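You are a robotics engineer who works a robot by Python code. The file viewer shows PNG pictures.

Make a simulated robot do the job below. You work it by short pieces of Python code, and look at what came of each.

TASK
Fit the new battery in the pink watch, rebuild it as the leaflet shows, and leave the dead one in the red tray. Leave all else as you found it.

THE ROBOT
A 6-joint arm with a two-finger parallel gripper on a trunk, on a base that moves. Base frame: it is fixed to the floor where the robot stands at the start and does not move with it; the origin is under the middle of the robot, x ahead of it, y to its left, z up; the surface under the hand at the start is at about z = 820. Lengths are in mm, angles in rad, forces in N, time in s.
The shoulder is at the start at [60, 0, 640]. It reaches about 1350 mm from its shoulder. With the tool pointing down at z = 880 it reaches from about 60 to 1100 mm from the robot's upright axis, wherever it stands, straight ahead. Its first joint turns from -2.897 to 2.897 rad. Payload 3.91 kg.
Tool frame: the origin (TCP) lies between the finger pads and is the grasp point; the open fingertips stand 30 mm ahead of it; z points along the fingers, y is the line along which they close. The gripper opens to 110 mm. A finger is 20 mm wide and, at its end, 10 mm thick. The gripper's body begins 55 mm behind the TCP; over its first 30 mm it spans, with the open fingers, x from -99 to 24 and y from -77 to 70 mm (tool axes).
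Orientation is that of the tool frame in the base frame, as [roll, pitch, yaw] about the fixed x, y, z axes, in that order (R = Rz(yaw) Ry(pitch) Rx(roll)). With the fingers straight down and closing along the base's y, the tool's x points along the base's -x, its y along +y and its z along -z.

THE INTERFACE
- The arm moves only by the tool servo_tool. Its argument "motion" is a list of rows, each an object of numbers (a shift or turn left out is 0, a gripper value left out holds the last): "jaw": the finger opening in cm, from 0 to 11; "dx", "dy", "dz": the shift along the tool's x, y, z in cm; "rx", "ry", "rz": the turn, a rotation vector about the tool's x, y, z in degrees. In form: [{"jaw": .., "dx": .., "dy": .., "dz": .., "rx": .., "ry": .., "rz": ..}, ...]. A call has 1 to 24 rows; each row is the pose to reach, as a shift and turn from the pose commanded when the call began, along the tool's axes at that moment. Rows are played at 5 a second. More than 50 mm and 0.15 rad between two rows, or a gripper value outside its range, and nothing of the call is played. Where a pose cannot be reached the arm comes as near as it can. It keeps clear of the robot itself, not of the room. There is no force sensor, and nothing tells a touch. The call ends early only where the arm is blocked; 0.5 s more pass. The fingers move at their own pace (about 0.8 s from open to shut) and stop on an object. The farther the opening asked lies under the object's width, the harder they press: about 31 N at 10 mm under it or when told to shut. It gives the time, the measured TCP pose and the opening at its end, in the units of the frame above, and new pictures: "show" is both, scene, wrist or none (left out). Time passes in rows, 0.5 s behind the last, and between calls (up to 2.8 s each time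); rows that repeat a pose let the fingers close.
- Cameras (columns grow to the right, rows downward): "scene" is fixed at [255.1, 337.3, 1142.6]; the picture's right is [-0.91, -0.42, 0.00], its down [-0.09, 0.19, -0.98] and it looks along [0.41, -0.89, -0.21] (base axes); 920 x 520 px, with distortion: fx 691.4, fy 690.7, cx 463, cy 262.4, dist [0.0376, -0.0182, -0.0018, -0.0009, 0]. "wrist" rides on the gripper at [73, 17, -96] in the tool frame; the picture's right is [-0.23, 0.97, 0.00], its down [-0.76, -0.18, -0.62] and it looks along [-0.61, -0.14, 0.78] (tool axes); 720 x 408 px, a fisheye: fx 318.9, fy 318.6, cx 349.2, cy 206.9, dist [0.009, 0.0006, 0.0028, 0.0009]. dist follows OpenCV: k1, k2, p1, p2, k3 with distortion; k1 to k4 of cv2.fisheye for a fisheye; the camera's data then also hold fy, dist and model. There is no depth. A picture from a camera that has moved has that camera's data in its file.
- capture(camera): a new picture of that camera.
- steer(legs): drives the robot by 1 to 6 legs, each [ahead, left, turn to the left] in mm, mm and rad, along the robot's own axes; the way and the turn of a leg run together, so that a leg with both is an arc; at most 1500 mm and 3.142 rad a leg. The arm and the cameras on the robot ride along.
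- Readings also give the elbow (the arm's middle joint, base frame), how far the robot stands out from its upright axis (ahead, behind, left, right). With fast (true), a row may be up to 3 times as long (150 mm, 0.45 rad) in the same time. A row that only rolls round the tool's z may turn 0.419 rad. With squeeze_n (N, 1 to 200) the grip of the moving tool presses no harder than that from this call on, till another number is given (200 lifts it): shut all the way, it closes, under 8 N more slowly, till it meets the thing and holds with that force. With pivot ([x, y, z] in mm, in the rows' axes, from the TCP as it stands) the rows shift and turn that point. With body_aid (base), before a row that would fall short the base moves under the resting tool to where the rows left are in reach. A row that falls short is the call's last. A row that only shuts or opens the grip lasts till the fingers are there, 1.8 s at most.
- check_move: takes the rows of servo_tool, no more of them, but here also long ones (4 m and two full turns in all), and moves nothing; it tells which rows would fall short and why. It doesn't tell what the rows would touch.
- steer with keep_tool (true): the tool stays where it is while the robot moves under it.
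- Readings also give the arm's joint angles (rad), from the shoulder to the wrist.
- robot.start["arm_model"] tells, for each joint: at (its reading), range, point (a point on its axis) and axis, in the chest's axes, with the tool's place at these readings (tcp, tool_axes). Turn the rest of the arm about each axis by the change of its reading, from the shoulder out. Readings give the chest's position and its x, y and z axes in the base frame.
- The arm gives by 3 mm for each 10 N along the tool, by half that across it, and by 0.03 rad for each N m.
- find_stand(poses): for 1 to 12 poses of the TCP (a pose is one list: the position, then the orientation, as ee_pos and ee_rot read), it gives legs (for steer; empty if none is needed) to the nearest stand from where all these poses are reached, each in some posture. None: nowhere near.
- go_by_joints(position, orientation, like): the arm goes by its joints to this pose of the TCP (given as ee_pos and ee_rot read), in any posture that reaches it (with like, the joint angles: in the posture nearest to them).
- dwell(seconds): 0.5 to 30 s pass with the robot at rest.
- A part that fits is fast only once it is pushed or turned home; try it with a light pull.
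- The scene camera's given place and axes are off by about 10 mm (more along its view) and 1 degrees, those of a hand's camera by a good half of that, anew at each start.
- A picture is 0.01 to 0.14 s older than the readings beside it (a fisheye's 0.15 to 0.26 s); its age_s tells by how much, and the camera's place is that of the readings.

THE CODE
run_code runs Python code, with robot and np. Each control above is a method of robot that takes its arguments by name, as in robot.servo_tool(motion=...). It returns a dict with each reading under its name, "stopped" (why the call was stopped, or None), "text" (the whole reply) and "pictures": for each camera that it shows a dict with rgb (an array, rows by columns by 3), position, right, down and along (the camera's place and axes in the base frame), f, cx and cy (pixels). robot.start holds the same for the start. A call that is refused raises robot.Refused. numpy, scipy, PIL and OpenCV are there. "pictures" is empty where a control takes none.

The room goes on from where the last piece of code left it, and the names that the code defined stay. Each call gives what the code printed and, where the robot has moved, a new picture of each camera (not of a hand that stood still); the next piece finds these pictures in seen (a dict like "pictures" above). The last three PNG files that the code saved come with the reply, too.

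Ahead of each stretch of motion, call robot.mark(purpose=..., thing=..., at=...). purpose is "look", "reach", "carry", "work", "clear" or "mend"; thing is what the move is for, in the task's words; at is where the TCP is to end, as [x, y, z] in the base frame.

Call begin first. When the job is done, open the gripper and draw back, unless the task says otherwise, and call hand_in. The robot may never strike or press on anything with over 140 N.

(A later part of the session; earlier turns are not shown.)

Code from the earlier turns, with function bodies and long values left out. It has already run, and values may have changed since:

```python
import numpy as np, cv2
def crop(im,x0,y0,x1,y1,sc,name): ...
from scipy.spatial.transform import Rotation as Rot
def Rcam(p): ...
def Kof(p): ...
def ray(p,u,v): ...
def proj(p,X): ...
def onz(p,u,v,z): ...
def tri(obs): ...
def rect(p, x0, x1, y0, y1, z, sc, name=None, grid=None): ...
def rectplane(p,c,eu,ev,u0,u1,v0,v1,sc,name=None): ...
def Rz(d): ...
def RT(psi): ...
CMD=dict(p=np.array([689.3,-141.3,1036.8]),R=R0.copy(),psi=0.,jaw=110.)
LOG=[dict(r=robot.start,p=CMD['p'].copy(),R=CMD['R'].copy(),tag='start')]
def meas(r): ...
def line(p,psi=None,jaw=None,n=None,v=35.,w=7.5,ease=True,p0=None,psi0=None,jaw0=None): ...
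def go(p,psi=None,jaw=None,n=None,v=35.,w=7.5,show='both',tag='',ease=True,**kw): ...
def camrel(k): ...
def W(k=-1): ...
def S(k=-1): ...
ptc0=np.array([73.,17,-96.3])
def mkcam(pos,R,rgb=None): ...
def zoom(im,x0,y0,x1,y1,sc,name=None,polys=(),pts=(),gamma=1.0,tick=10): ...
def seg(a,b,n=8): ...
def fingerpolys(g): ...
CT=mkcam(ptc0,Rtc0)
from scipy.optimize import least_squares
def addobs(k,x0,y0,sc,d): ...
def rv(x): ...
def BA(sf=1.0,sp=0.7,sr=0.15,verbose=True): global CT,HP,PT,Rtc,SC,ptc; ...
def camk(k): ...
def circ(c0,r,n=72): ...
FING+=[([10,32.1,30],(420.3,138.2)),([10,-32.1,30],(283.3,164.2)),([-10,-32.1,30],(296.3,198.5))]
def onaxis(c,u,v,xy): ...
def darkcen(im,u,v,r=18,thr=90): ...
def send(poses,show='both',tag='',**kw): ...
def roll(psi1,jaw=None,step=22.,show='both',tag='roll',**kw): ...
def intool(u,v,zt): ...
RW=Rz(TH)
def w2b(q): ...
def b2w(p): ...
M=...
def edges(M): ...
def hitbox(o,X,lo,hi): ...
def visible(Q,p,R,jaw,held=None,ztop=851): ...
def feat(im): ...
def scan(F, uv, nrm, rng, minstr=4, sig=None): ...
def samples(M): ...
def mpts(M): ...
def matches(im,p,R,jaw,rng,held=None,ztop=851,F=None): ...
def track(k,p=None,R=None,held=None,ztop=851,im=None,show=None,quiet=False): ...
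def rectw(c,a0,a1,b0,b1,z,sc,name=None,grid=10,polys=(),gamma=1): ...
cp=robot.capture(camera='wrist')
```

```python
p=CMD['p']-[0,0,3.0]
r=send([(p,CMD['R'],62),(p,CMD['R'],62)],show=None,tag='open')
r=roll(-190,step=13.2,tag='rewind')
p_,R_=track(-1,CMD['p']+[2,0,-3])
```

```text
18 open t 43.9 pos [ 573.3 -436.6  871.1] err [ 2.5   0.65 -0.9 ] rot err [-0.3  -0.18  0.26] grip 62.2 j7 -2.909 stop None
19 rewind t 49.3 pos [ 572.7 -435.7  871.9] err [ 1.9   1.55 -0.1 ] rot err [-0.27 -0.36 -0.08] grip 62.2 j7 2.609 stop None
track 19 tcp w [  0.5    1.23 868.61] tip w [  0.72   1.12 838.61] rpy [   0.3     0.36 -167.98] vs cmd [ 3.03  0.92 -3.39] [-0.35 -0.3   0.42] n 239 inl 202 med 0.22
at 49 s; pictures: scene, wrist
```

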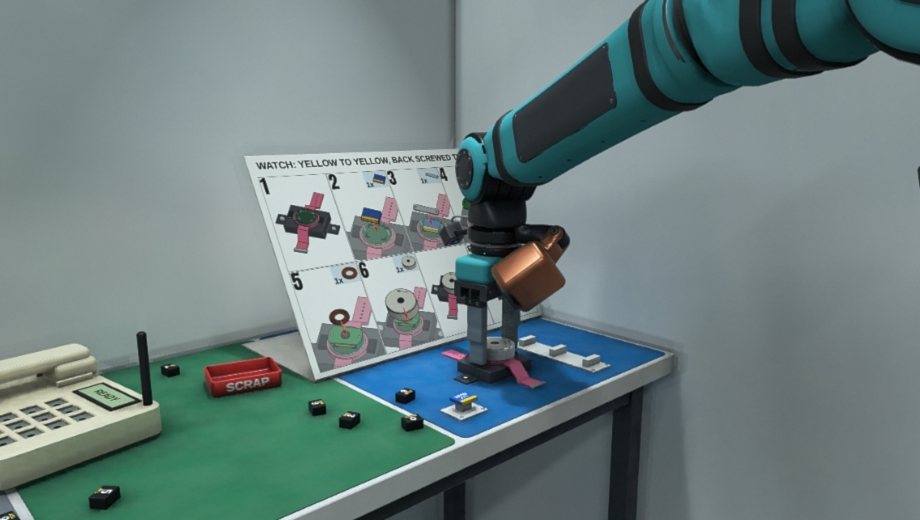

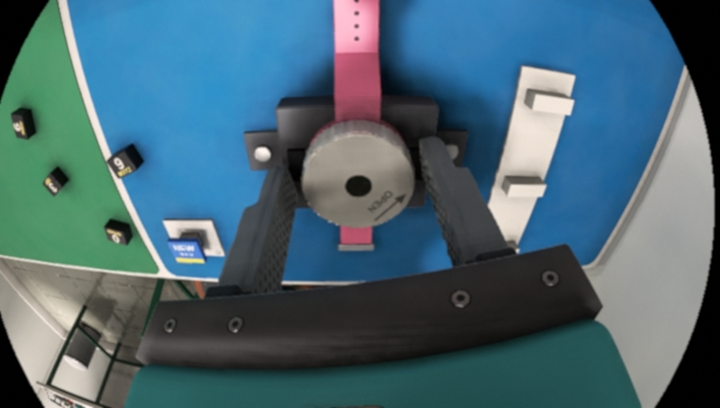

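```python
p=CMD['p']+RW@[-0.2,-0.5,0]
r=send([(p,CMD['R'],0)],show=None,tag='cap grip3')
r=go(p+[0,0,3],-111.6,tag='turn8',w=8)
p_,R_=track(-1,CMD['p']+[2,0,-5],ztop=853)
zoom(S()['rgb'],440,300,560,400,9,'c.png');
```

```text
20 cap grip3 t 50.3 pos [ 572.  -436.8  871.6] err [ 1.57  0.84 -0.4 ] rot err [-0.39 -0.34 -0.09] grip 49.7 j7 2.609 stop None
21 turn8 t 52.8 pos [ 572.5 -437.   871. ] err [ 2.07  0.64 -4.  ] rot err [ 0.17 -0.03  0.18] grip 49.6 j7 1.237 stop None
track 21 tcp w [  0.58   0.38 868.67] tip w [  0.47   0.49 838.67] rpy [ -0.21   0.21 -91.11] vs cmd [ 3.16  0.49 -6.33] [ 0.27  0.11 -1.11] n 153 inl 127 med 0.12
at 53 s; pictures: scene, wrist, c.png
```

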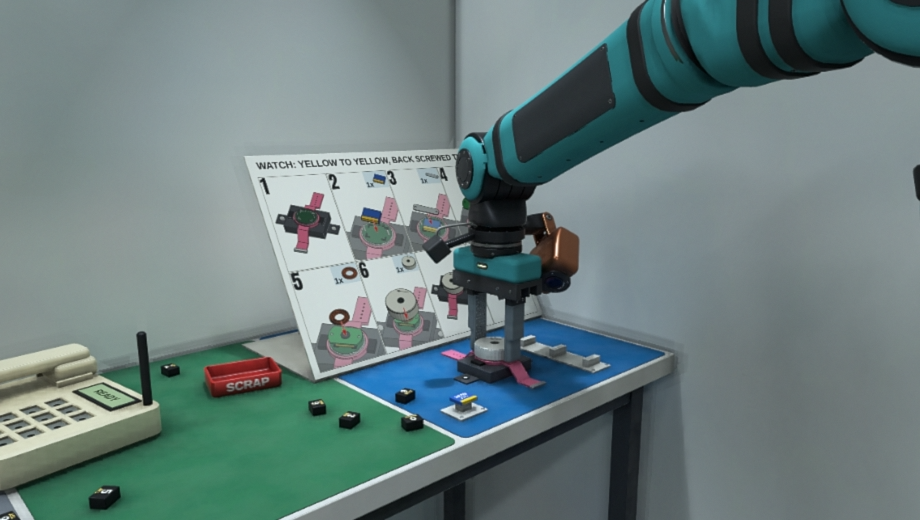

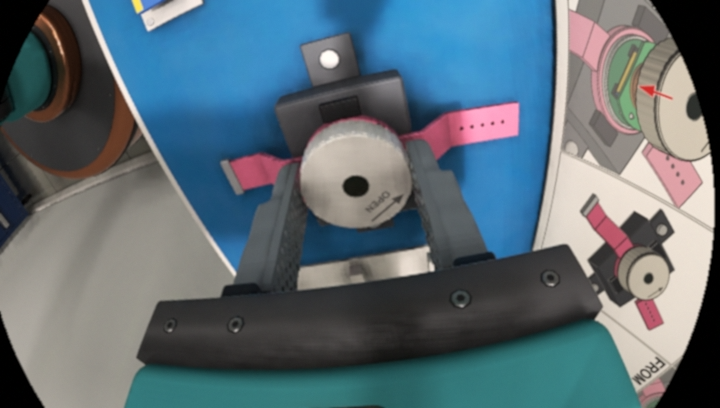

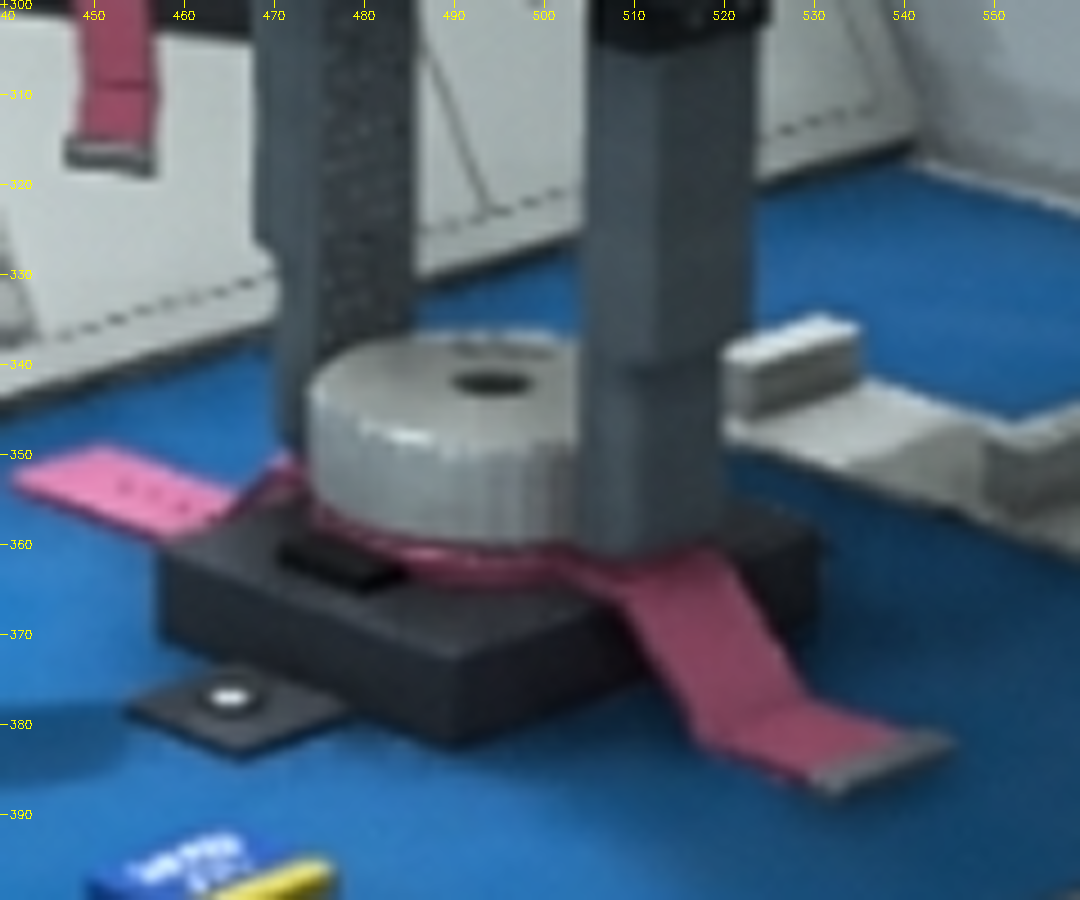

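```python
r=go(CMD['p']+[0,0,.3],-35,tag='turn9',w=8)
p_,R_=track(-1,CMD['p']+[2,0,-5],ztop=855)
zoom(S()['rgb'],440,300,560,400,9,'c.png');
```

```text
22 turn9 t 55.3 pos [ 571.5 -436.3  875.3] err [1.07 1.34 0.  ] rot err [-0.07  0.05  0.07] grip 49.6 j7 -0.096 stop None
track 22 tcp w [ -2.82   1.12 871.21] tip w [ -2.75   0.92 841.21] rpy [ -0.34  -0.23 -14.24] vs cmd [ 0.27  2.44 -4.09] [-0.41  0.01 -0.84] n 257 inl 216 med 0.14
at 55 s; pictures: scene, wrist, c.png
```

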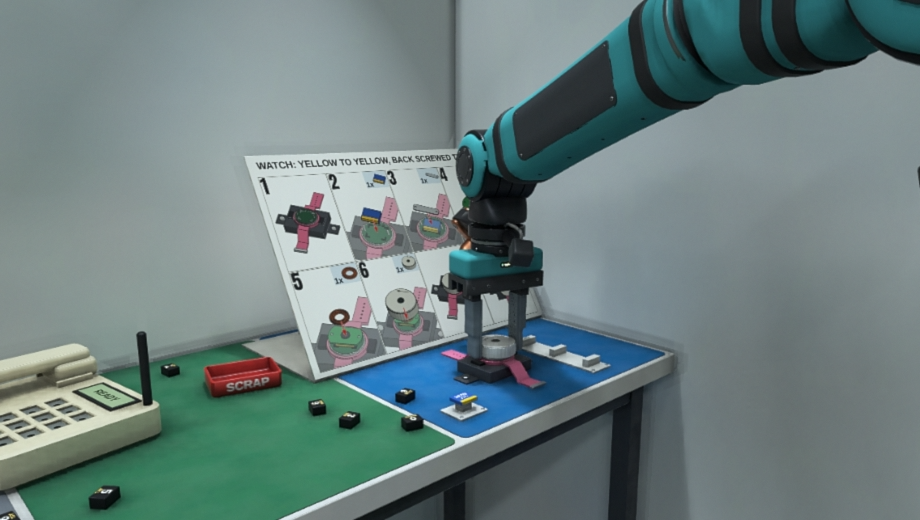

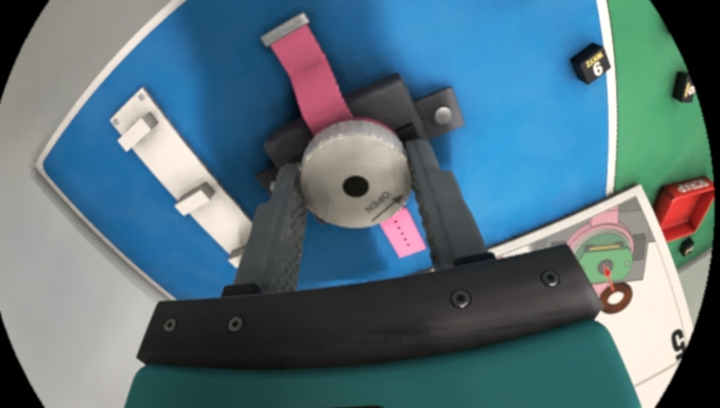

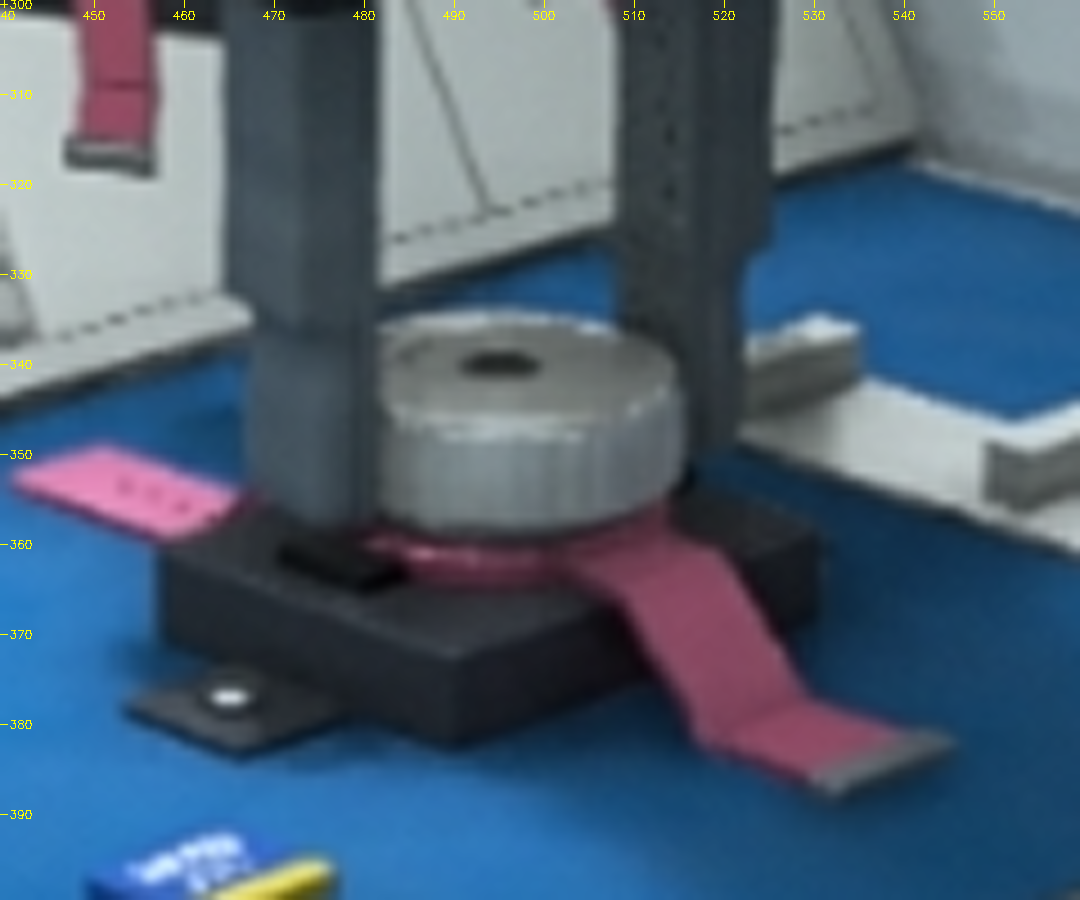

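```python
def joint(views,dots,verbose=True):
    global M,ptc,Rtc,CT
    keys=[k for k in M if k not in('mR','h0','hs')]
    MT={k:matches(W(k)['rgb'],*HP[k],LOG[k]['r']['grip_width'],1.6,ztop=855) for k in views}
    P0={k:HP[k] for k in views}; nk=len(keys); Mb=dict(M); pt0,Rt0=ptc.copy(),Rtc.copy()
    def un(x):
        Mx=dict(Mb); 
        for i,k in enumerate(keys): Mx[k]=Mb[k]+x[i]
        pt=pt0+x[nk:nk+3]; Rt=rv(x[nk+3:nk+6]/100)@Rt0; g=x[nk+6:nk+16]
        H={k:(P0[k][0]+x[nk+16+6*i:nk+19+6*i],rv(x[nk+19+6*i:nk+22+6*i]/100)@P0[k][1]) for i,k in enumerate(views)}
        return Mx,pt,Rt,H,g
    def res(x):
        Mx,pt,Rt,H,g=un(x); Q=w2b(mpts(Mx)[0]); o=[]
        for k in views:
            p,R=H[k]; c=mkcam(p+R@pt,R@Rt); i,uv,n=MT[k]; o.append(((proj(c,Q[i])-uv)*n).sum(1)/.3*.6)
            if k in dots: o.append((proj(c,w2b([0,0,850+g[0]+g[1]*dots[k][2]/360]))-dots[k][:2])/.12)
            L=LOG[k]; c0=g[2:5] if k>=12 else np.zeros(3); e=p-L['p']-c0-R@[g[5],g[6],0]
            if k in FREE: o.append(e/.8)
            o.append(Rot.from_matrix(R@L['R'].T).as_rotvec(degrees=True)/([.25,.25,.8] if k!=11 else 2))
        o.append((proj(mkcam(pt,Rt),[f[0] for f in FING])-[f[1] for f in FING]).ravel()/.7)
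        o+=[x[:nk]/3,(pt-ptc0)/5,x[nk+3:nk+6]/1,g/10,[(Mx['zp']-Mx['zm']-1.8)/.5]]
        return np.concatenate(o)
    s=least_squares(res,np.zeros(nk+16+6*len(views)),loss='soft_l1',f_scale=1.)
    M,ptc,Rtc,H,g=un(s.x); CT=mkcam(ptc,Rtc); HP.update(H)
    print({k:round(float(v),2) for k,v in M.items()}); print('g',g.round(2),'cam',ptc.round(2),s.x[nk:nk+6].round(2))
    return g
FREE=[1,2,3,12,19,22]
dots={}
for k,t in {3:0,4:0,5:0,6:71,7:171,8:171,9:265,11:265,12:265,14:370,15:460,16:560,17:590,19:590,21:670}.items():
    u,v=proj(camk(k),w2b([0,0,850])); u,v,a=darkcen(W(k)['rgb'],u,v); u,v,a=darkcen(W(k)['rgb'],u,v); dots[k]=np.array([u,v,t])
VIEWS=[1,2,3,4,5,6,7,9,11,12,14,15,16,17,19,21,22]
import time; t0=time.time()
g=joint(VIEWS,dots); print(time.time()-t0)
for k in VIEWS: track(k,*HP[k],ztop=855)
```

```text
{'zp': 816.36, 'ra0': -93.86, 'ra1': 51.43, 'rb0': -120.98, 'rb1': -84.36, 'zr': 826.44, 'rw': 4.54, 'rn': -75.58, 'rm': -20.2, 'rf': 35.25, 'rsb0': -116.37, 'rsb1': -89.75, 'ba0': -83.81, 'ba1': -49.31, 'bb0': 95.57, 'bb1': 136.2, 'zs': 816.25, 'sw': 10.22, 'se': 92.67, 'sg': 51.67, 'ss': 35.04, 'zs2': 832.56, 'ha': 30.26, 'hb': 38.34, 'zh': 828.48, 'ta': 12.05, 'tb': 60.34, 'ztab': 816.14, 'bu': -76.31, 'buw': 12.2, 'zbu': 817.22, 'zm': 813.5, 'mL': 159.43, 'mN': -114.63, 'mR': -230.0, 'h0': 58.2, 'hs': 6.05}
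g [-0.17  0.62  1.44  0.95 -2.73  1.83 -0.08 -0.   -0.   -0.  ] cam [ 78.29  14.53 -96.93] [-0.39  0.32  0.51  0.17 -0.03  0.11]
10.775492906570435
track 1 tcp w [ -2.8  109.25 994.68] tip w [ -2.85 109.55 964.68] rpy [  0.47   0.35 -28.13] vs cmd [-1.47  0.33 -0.32] [ 0.57 -0.13  0.27] n 325 inl 306 med 0.18
track 2 tcp w [ -3.59  24.41 950.71] tip w [ -3.73  24.39 920.71] rpy [ -0.26   0.   -83.51] vs cmd [0.56 1.73 0.71] [ 0.07  0.25 -0.11] n 330 inl 287 med 0.21
track 3 tcp w [  1.83   0.06 901.95] tip w [  1.8   -0.   871.95] rpy [   0.05   -0.12 -137.57] vs cmd [ 1.33  0.7  -0.05] [-0.09  0.09  0.83] n 266 inl 250 med 0.15
track 4 tcp w [  0.24  -0.46 870.71] tip w [  0.15  -0.52 840.71] rpy [  -0.04   -0.2  -138.32] vs cmd [0.67 0.3  2.71] [-0.03  0.2   0.08] n 202 inl 196 med 0.12
track 5 tcp w [  0.7   -0.29 867.55] tip w [  0.82  -0.34 837.55] rpy [   0.21    0.1  -137.36] vs cmd [1.06 0.59 1.55] [-0.17 -0.16  1.04] n 190 inl 185 med 0.1
track 6 tcp w [ -0.39   0.61 868.35] tip w [ -0.26   0.7  838.35] rpy [  0.3   -0.04 -49.52] vs cmd [0.37 1.83 1.95] [ 0.07 -0.29 -1.12] n 174 inl 159 med 0.13
track 7 tcp w [ -2.52  -2.55 868.43] tip w [ -2.48  -2.46 838.43] rpy [ 0.05 -0.18 50.39] vs cmd [-2.77 -0.32  0.03] [ 0.13 -0.13 -1.21] n 224 inl 218 med 0.13
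track 9 tcp w [  2.67  -2.27 869.39] tip w [  2.85  -2.27 839.39] rpy [ -0.2    0.3  145.52] vs cmd [ 1.66 -2.18 -1.51] [-0.13 -0.33 -1.08] n 238 inl 231 med 0.13
track 11 tcp w [ -1.08  -1.87 867.92] tip w [ -1.48  -1.6  837.92] rpy [  0.37  -0.84 121.28] vs cmd [ 1.02 -3.23 -2.38] [0.09 0.01 0.41] n 157 inl 145 med 0.12
track 12 tcp w [  0.97   0.88 868.8 ] tip w [  1.17   0.83 838.8 ] rpy [   0.1     0.36 -178.06] vs cmd [ 2.84 -0.03 -2.7 ] [-0.22 -0.31  0.34] n 243 inl 234 med 0.11
track 14 tcp w [  0.05   0.45 869.18] tip w [  0.07   0.36 839.18] rpy [ -0.    -0.17 -73.98] vs cmd [ 2.32  0.36 -4.82] [-0.17  0.02 -0.58] n 165 inl 148 med 0.16
track 15 tcp w [ -0.93   0.18 869.4 ] tip w [ -0.68   0.11 839.4 ] rpy [-0.26 -0.42 16.01] vs cmd [ 1.31  0.47 -5.1 ] [-0.3  -0.4  -0.59] n 296 inl 286 med 0.11
track 16 tcp w [ -0.21  -1.07 869.63] tip w [ -0.1   -0.82 839.64] rpy [ -0.4   -0.34 115.79] vs cmd [ 1.53 -0.95 -5.37] [ 0.38 -0.37 -0.81] n 150 inl 130 med 0.14
track 17 tcp w [  0.4   -0.63 869.67] tip w [  0.43  -0.55 839.67] rpy [ -0.17  -0.04 147.34] vs cmd [ 2.25 -0.77 -5.33] [ 0.14 -0.12 -0.26] n 240 inl 223 med 0.12
track 19 tcp w [  1.11   1.28 869.42] tip w [  1.34   1.19 839.43] rpy [   0.26    0.4  -167.89] vs cmd [ 3.61  0.74 -2.58] [-0.32 -0.35  0.51] n 231 inl 222 med 0.11
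track 21 tcp w [  0.12   1.37 869.63] tip w [  0.15   1.41 839.63] rpy [  0.07   0.08 -90.99] vs cmd [ 3.1   1.59 -5.37] [ 0.05 -0.1  -0.99] n 154 inl 139 med 0.12
track 22 tcp w [ -3.21   0.94 872.37] tip w [ -3.31   0.96 842.37] rpy [  0.     0.19 -14.35] vs cmd [-0.16  2.41 -2.93] [ 0.11  0.15 -0.95] n 256 inl 252 med 0.14
at 55 s; pictures: none, as the robot has not moved
```

```python
def oncyl(c,u,v,r,cen=(0,0)):
    o=b2w(c['position']); d=ray(c,u,v)@RW; q=o[:2]-cen; A=d[:2]@d[:2]; B=2*q@d[:2]; C=q@q-r*r; t=(-B-np.sqrt(B*B-4*A*C))/(2*A); return o+t*d
print('cap bottom',oncyl(camk(5),354,117.7,25),oncyl(camk(6),355,118.3,25))
u,v,a=darkcen(W(22)['rgb'],355,186); print(u,v,intool(u,v,18.4))
OFF=np.array([1.44,0.95,-2.8]); ECC=np.array([1.83,-0.08,0])
def cmdp(q,psi): return w2b(q)-OFF-RT(psi)@ECC
PSI=-111.6
def path(keys,n=None,v=30.,w=7.5,jaws=None):
    # keys: [(q_watch,psi)], smooth curve from the commanded pose through the keys; returns rows
    P=[CMD['p']]+[cmdp(q,a) if a is not None else q for q,a in keys]; A=[CMD['psi']]+[a for q,a in keys]
    from scipy.interpolate import PchipInterpolator
    P=np.array(P); A=np.array(A,float); vs=v if np.ndim(v) else [v]*len(keys)
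    dt=np.array([max(np.linalg.norm(P[i+1]-P[i])/vs[i],abs(A[i+1]-A[i])/w,0.5) for i in range(len(keys))]); t=np.r_[0,np.cumsum(dt)]
    f=PchipInterpolator(t,np.c_[P,A]); n=n or int(np.ceil(t[-1]))
    while True:
        Y=f(np.linspace(0,t[-1],n+1))
        if np.abs(np.diff(Y[:,3])).max()<8.4 and np.linalg.norm(np.diff(Y[:,:3],axis=0),axis=1).max()<48: break
        n+=1
    Y=Y[1:]; J=[None]*n
    if jaws:
        for s,j in jaws: J[min(n-1,int(s*n))]=j
    return [(y[:3],RT(y[3]),j) for y,j in zip(Y,J)],A[-1]
def move(keys,tag='',show='both',n=None,v=30.,w=7.5,jaws=None,hold=0,**kw):
    rows,a=path(keys,n,v,w,jaws); rows+= [(rows[-1][0],rows[-1][1],None)]*hold
    while len(rows)>24:
        r=send(rows[:24],None,tag,**kw); rows=rows[24:]
        if r['stopped']: return r
    r=send(rows,show,tag,**kw)
    if not r['stopped']: CMD['psi']=a
    return r
def pred(k=-1):
    L=LOG[k]; return L['p']+OFF+L['R']@ECC,L['R']
CAPSPOT=np.array([35,92.])
robot.mark(purpose='carry',thing="the watch's back",at=w2b([*CAPSPOT,848]).tolist())
r=move([([-0.6,0.2,877],-35),([-0.2,0,890],-35),([0,4,901],-38),([24,66,899],-90),([*CAPSPOT,875],-108),([*CAPSPOT,853],PSI)],v=[4,7,10,25,20,10],tag='cap away',hold=1)
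HELDCAP=([-27,-27,16],[27,27,36])
p_,R_=track(-1,*pred(),held=HELDCAP)
zoom(S()['rgb'],400,290,560,420,8,'c.png');
```

```text
cap bottom [ 21.73132613  12.35918543 833.56387325] [-11.67178686  22.10812953 834.54275186]
355.1019323926172 186.18464629424616 [-1.51276781 -0.43888901 18.4       ]
23 cap away t 59.2 pos [ 639.5 -366.5  855. ] err [ 2.22  0.81 -0.8 ] rot err [ 0.17 -0.03  0.35] grip 49.6 j7 1.374 stop None
track 23 tcp w [ 36.58  92.5  855.35] tip w [ 36.56  92.62 825.35] rpy [ -0.03   0.24 -89.45] vs cmd [ 3.69  2.56 -0.45] [ 0.24 -0.06  0.55] n 78 inl 78 med 0.07
at 59 s; pictures: scene, wrist, c.png
```

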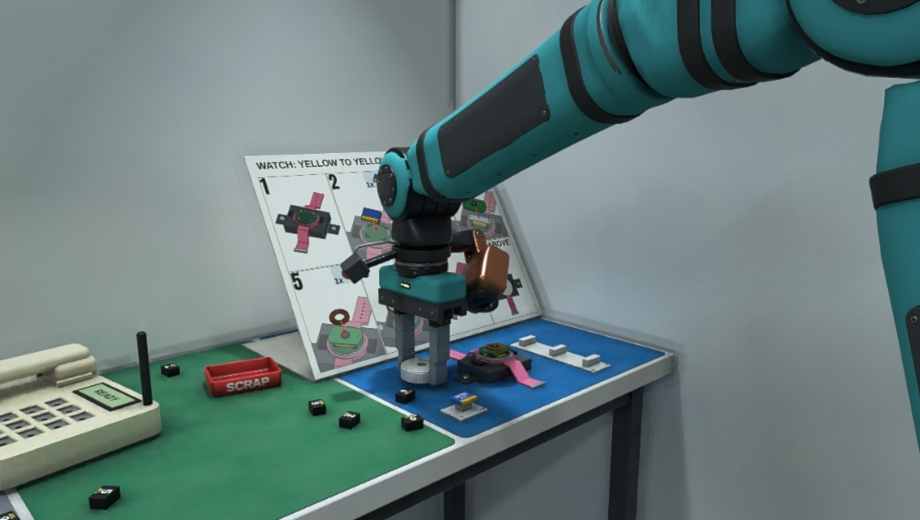

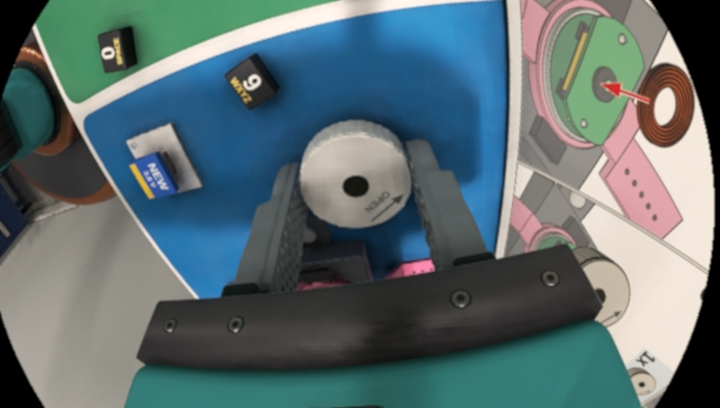

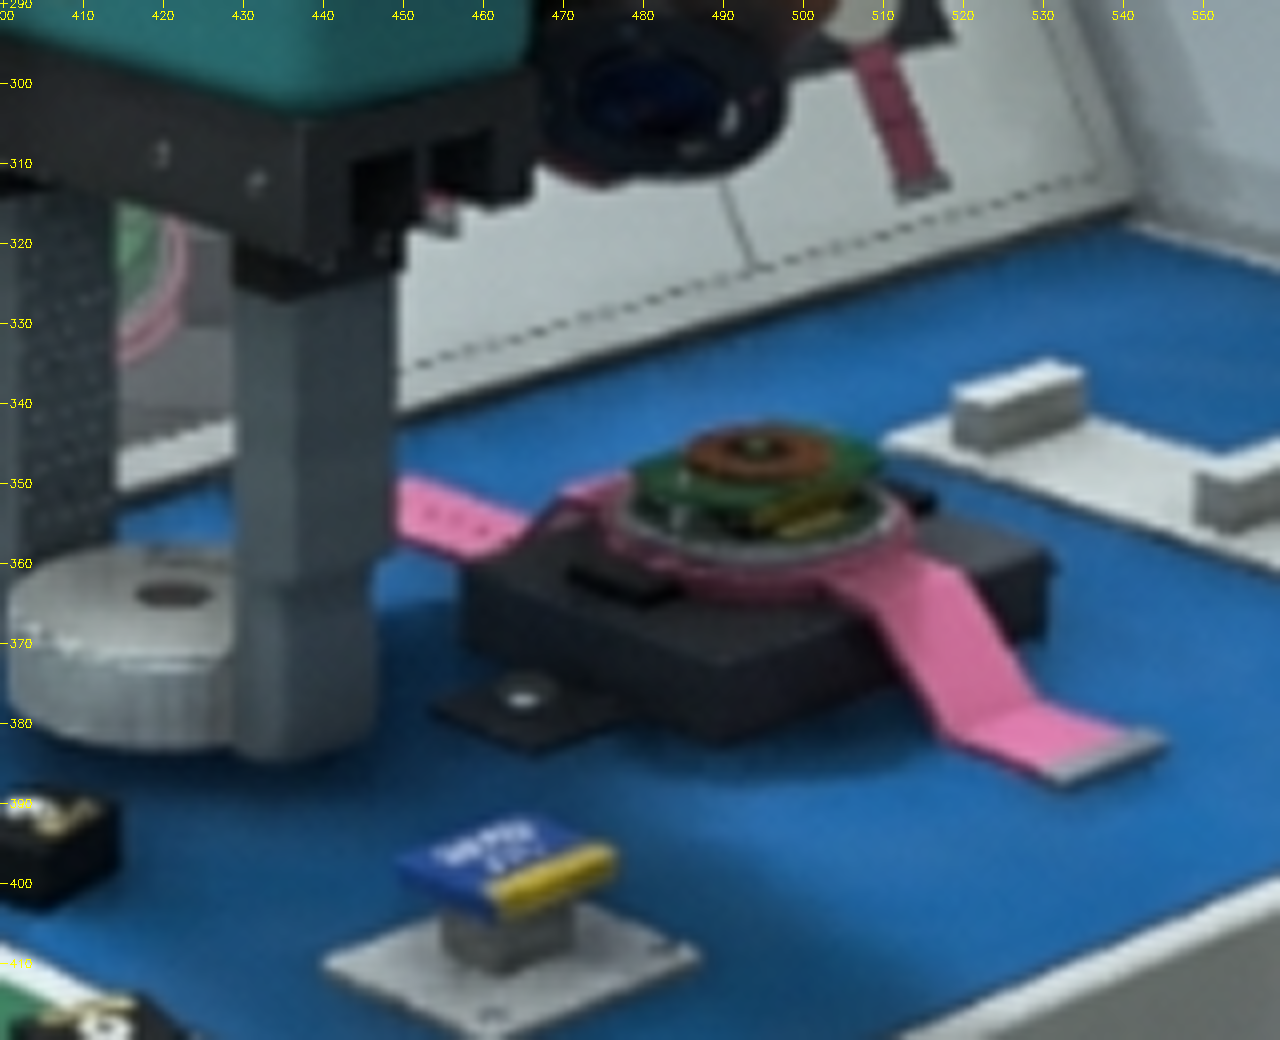

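```python
def fresh(k=-1):
    cp=robot.capture(camera='wrist'); LOG[k]['r']['pictures']['wrist_old']=LOG[k]['r']['pictures'].get('wrist'); LOG[k]['r']['pictures']['wrist']=cp['pictures']['wrist']; return cp['pictures']['wrist']
fresh(); p_,R_=track(-1,*pred(),held=HELDCAP,show='a.png')
zoom(W()['rgb'],500,0,720,240,5,'b.png',tick=0);
print(proj(SC,w2b([36.58,92.5,855.35-18.4])+[0,0,0]),proj(SC,w2b([0,0,849.8])))
```

```text
track 23 tcp w [ 36.59  92.5  855.37] tip w [ 36.57  92.63 825.37] rpy [ -0.03   0.25 -89.45] vs cmd [ 3.7   2.56 -0.43] [ 0.24 -0.07  0.55] n 78 inl 78 med 0.07
[419.8503258  363.58742411] [494.22629585 344.36772255]
at 59 s; pictures: a.png, b.png
```

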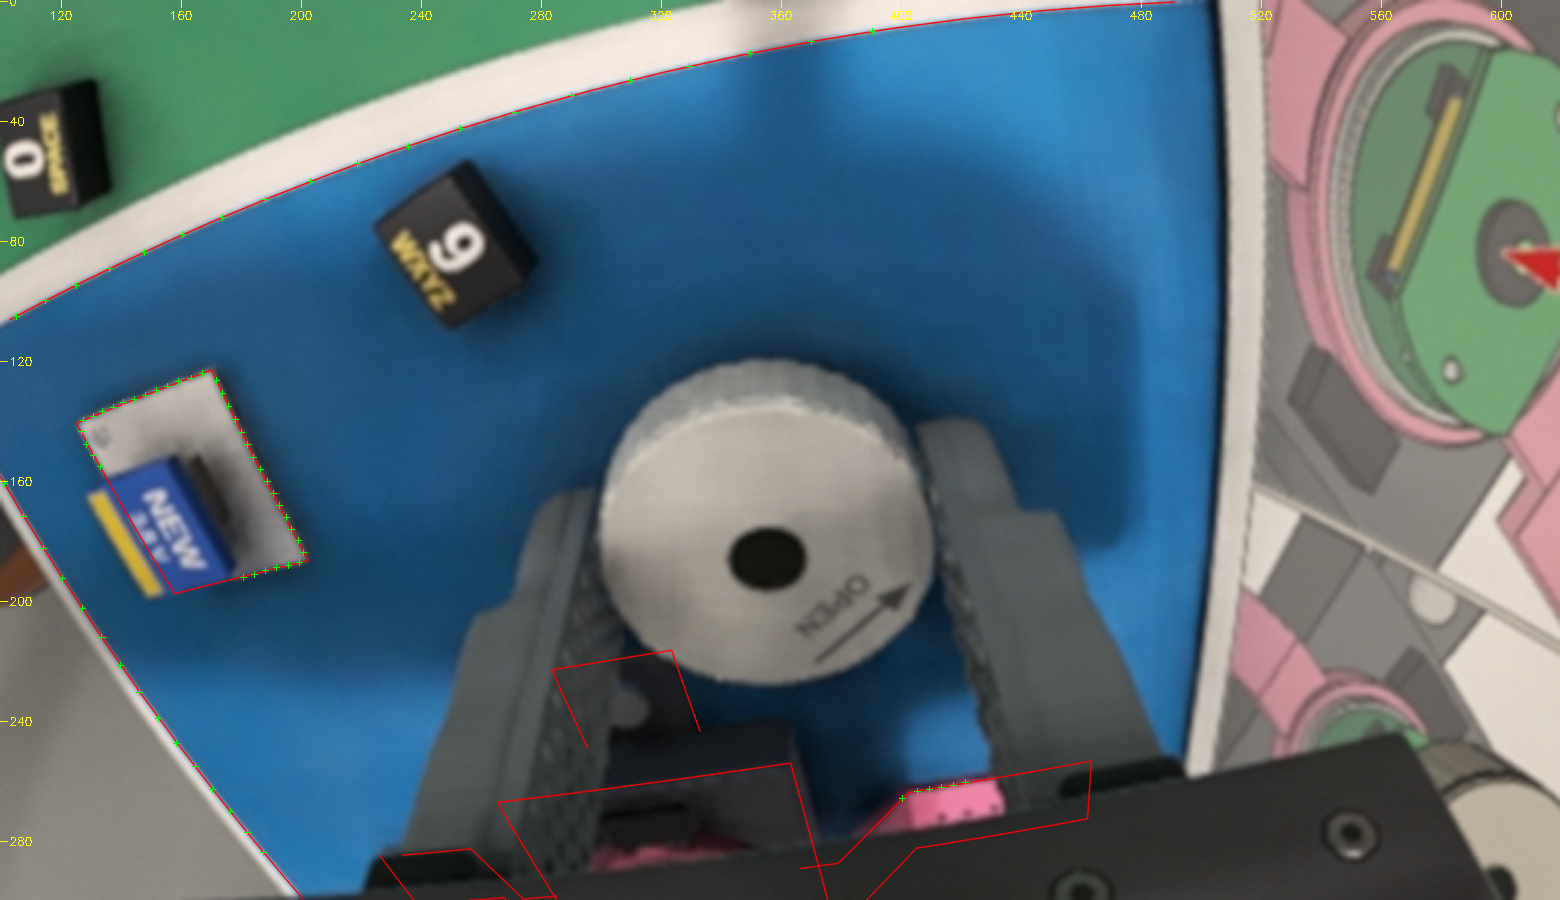

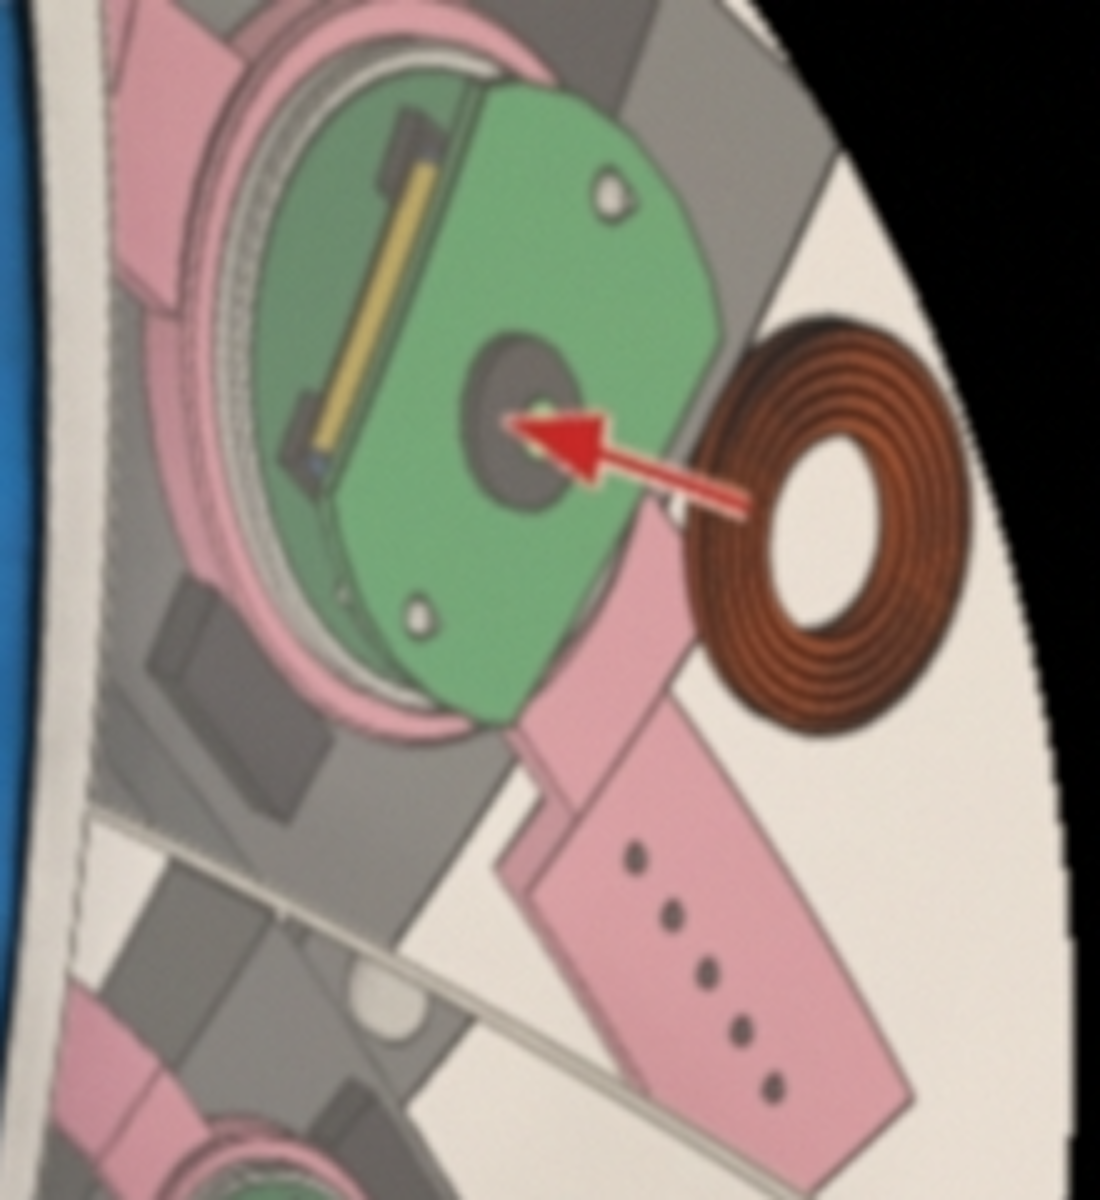

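```python
p=CMD['p']-[0,0,8]
r=send([(CMD['p']-[0,0,4],CMD['R'],None),(CMD['p']-[0,0,7],CMD['R'],None),(p,CMD['R'],None),(p,CMD['R'],None)],tag='cap down')
p_,R_=track(-1,*pred(),held=HELDCAP); print(darkcen(W()['rgb'],355,186))
robot.mark(purpose='clear',thing="the watch's back",at=w2b([*CAPSPOT,868]).tolist())
r=send([(p,CMD['R'],62)],tag='cap release')
p_,R_=track(-1,*pred(),held=HELDCAP); print(darkcen(W()['rgb'],355,186))
```

```text
24 cap down t 60.0 pos [ 639.2 -366.4  850.1] err [1.92 0.91 2.3 ] rot err [0.07 0.01 0.35] grip 49.6 j7 1.377 stop None
track 24 tcp w [ 36.92  92.41 848.22] tip w [ 36.94  92.45 818.22] rpy [  0.05   0.06 -89.76] vs cmd [3.97 2.36 0.42] [ 0.04 -0.07  0.24] n 71 inl 71 med 0.05
(np.float64(355.74690450204395), np.float64(186.04123533355389), np.float64(452.11212412028146))
25 cap release t 60.6 pos [ 639.6 -365.8  850. ] err [2.32 1.51 2.2 ] rot err [-0.04  0.05  0.24] grip 61.8 j7 1.379 stop None
track 25 tcp w [ 36.29  93.05 848.17] tip w [ 36.33  93.02 818.17] rpy [  0.09  -0.05 -89.75] vs cmd [3.62 3.19 0.37] [-0.08 -0.06  0.25] n 71 inl 71 med 0.06
(np.float64(357.23866395878065), np.float64(185.36866349023242), np.float64(444.63577586206895))
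at 61 s; pictures: scene, wrist
```

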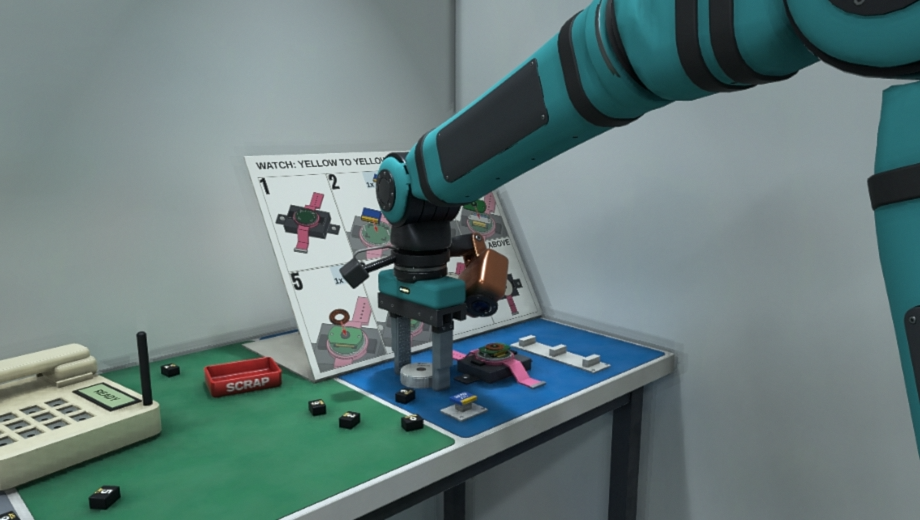

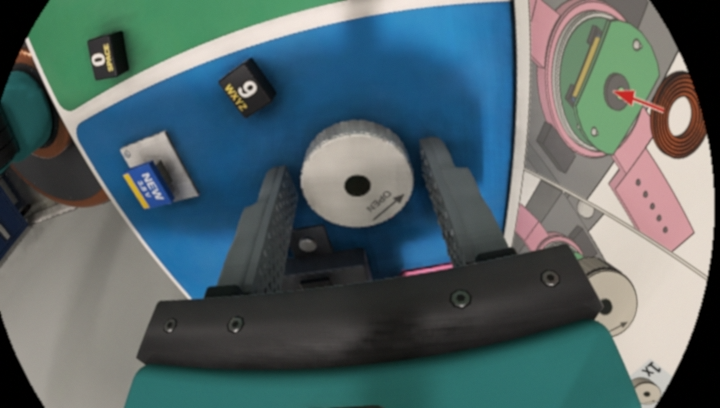

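```python
robot.mark(purpose='reach',thing="the coil (brown ring)",at=w2b([0,0,874]).tolist())
r=move([([35,92,866],PSI),([30,80,888],PSI),([8,24,897],PSI)],v=[12,18,25],tag='to coil',jaws=[(0.55,40)],hold=0)
fresh(); p_,R_=track(-1,*pred(),ztop=847)
zoom(W()['rgb'],270,120,420,260,8,'a.png',gamma=.75)
zoom(S()['rgb'],465,330,525,375,18,'b.png',gamma=.75);
```

```text
26 to coil t 62.3 pos [ 588.6 -416.5  898. ] err [ 1.45  4.1  -1.8 ] rot err [-0.26 -0.18  0.3 ] grip 40.0 j7 1.272 stop None
track 26 tcp w [  9.09  28.55 896.56] tip w [  9.29  28.52 866.56] rpy [  0.39  -0.07 -89.68] vs cmd [ 4.73  6.51 -3.24] [-0.21 -0.34  0.32] n 164 inl 148 med 0.13
at 62 s; pictures: scene, wrist, a.png, b.png
```

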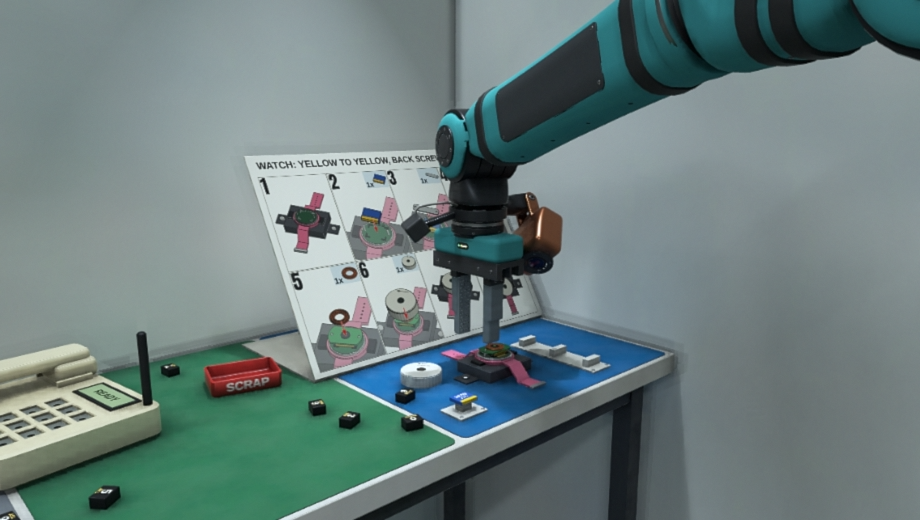

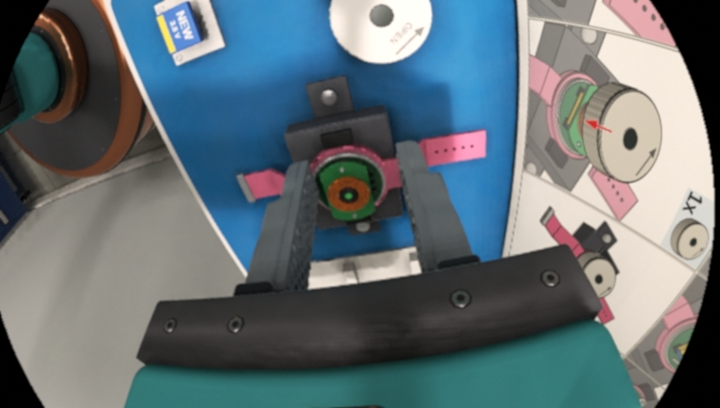

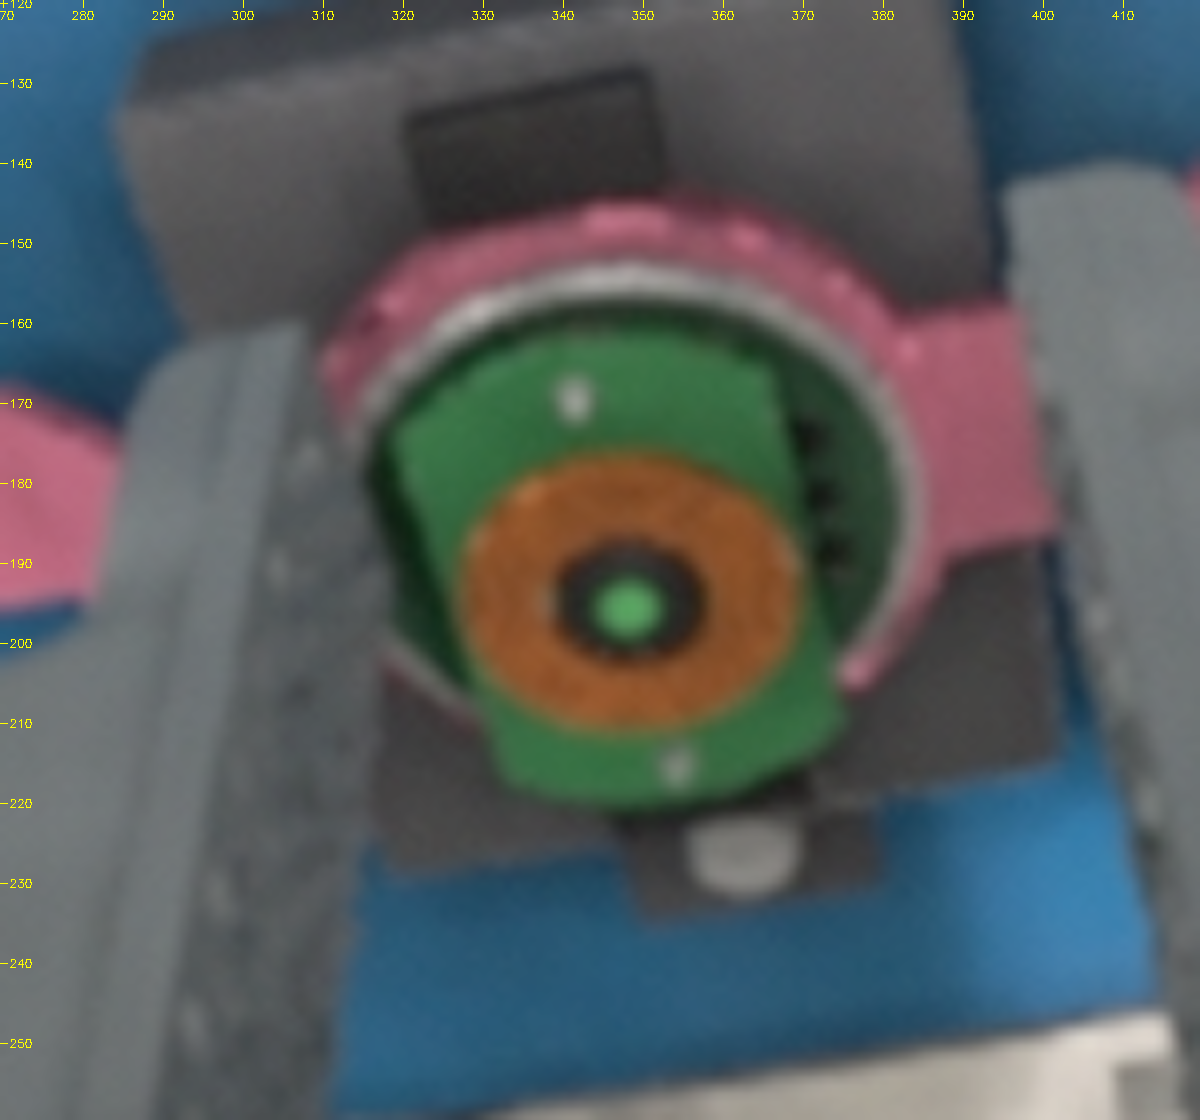

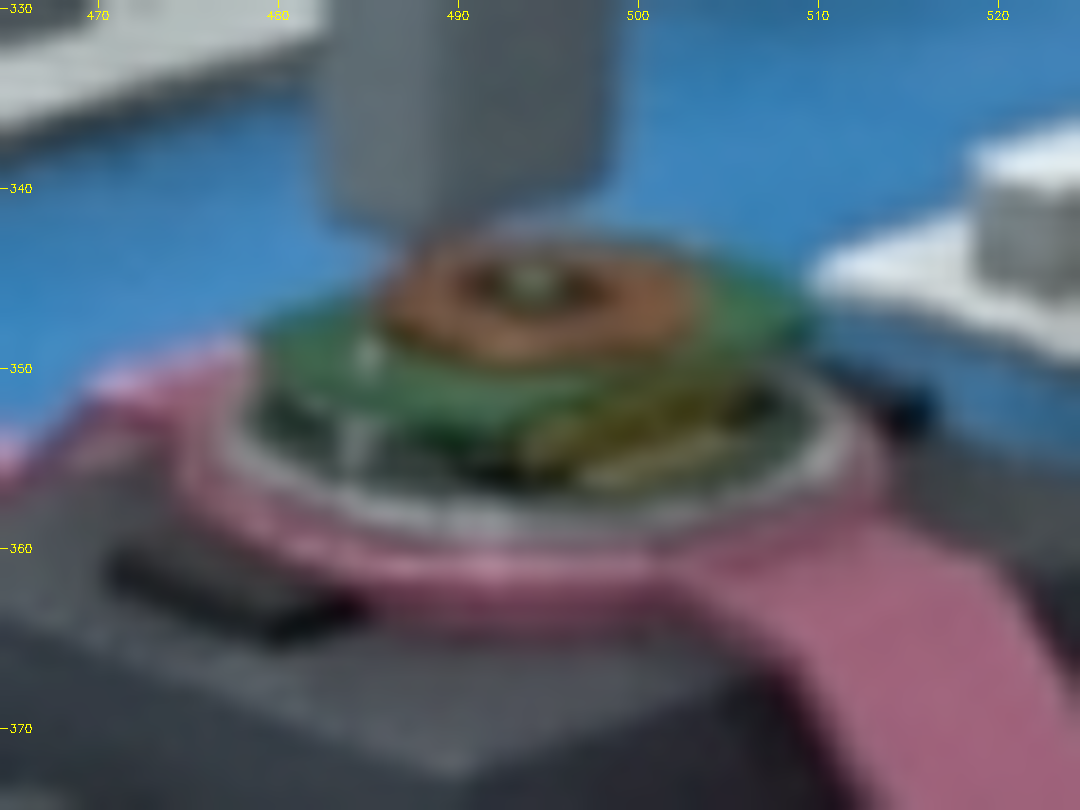

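```python
print('earlier picture'); track(26,*HP[26],ztop=847); HPold=HP[26]; imold=W(26)['rgb']
fresh(); p_,R_=track(-1,*pred(),ztop=847)
# scene camera refit with the edge model
def scene_fit(ks):
    global SC
    x=np.zeros(6); Q,D,O,K=mpts(M); base=dict(SC)
    def cam(x):
        R=rv(x[3:]/100)@Rcam(base); piv=w2b([0,0,830]); return dict(base,position=piv+rv(x[3:]/100)@(base['position']-piv)+x[:3],right=R[:,0],down=R[:,1],along=R[:,2])
    im=np.mean([S(k)['rgb'] for k in ks],0); F=feat(im)
    for rng in (3,2,1.5):
        c=cam(x); o=b2w(c['position']); v=np.ones(len(Q),bool)
        for lo,hi in [([-30,-38,810],[30,38,828]),([-26,-26,828],[26,26,851]),([-76,103,810],[-54,128,833])]+[([M[n]-4.5,M['rsb0'],810],[M[n]+4.5,M['rsb1'],M['zr']-.6]) for n in('rn','rm','rf')]: v&=~hitbox(o,Q,lo,hi)
        v&=~((K=='far')&(((o-Q)*O).sum(1)>0))
        uv=proj(c,w2b(Q)); t=proj(c,w2b(Q+D/np.linalg.norm(D,axis=1)[:,None]*.1))-uv; t/=np.linalg.norm(t,axis=1)[:,None]; n=t[:,::-1]*[1,-1]; n*=np.sign(((proj(c,w2b(Q+O*.1))-uv)*n).sum(1))[:,None]
        out=np.zeros_like(uv); ok=np.zeros(len(Q),bool)
        for k in set(K):
            m=v&(K==k)
            if m.any(): out[m],ok[m],_=scan(F[k],uv[m],n[m],rng,6)
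        res=lambda x:np.r_[((proj(cam(x),w2b(Q[ok]))-out[ok])*n[ok]).sum(1),x[:3]/10,x[3:]/2]
        x=least_squares(res,x,loss='cauchy',f_scale=.3).x
    SC=cam(x); print(x.round(2),np.median(abs(res(x)[:-6])),ok.sum())
    return out[ok]
o=scene_fit([0,1])
print('cap dot pred',proj(SC,w2b([0,0,849.85])),'seen 494.15,343.16')
zoom(S(0)['rgb'],430,320,620,430,7,'a.png',polys=[proj(SC,w2b(seg(a,b))) for a,b,_,_ in edges(M)]+[proj(SC,w2b(circ([0,0,849.85],25))),proj(SC,w2b(circ([0,0,833.9],25)))]);
```

```text
earlier picture
track 26 tcp w [  9.09  28.55 896.56] tip w [  9.29  28.52 866.56] rpy [  0.39  -0.07 -89.68] vs cmd [ 4.73  6.52 -3.24] [-0.21 -0.34  0.32] n 164 inl 148 med 0.12
track 26 tcp w [  9.09  28.53 896.55] tip w [  9.29  28.5  866.56] rpy [  0.39  -0.06 -89.69] vs cmd [ 4.72  6.5  -3.25] [-0.2  -0.34  0.31] n 164 inl 149 med 0.12
[ 2.58 -7.43 -4.4  -0.1   0.27 -0.75] 0.16121080945605998 338
cap dot pred [493.97699628 342.97933174] seen 494.15,343.16
at 62 s; pictures: a.png
```

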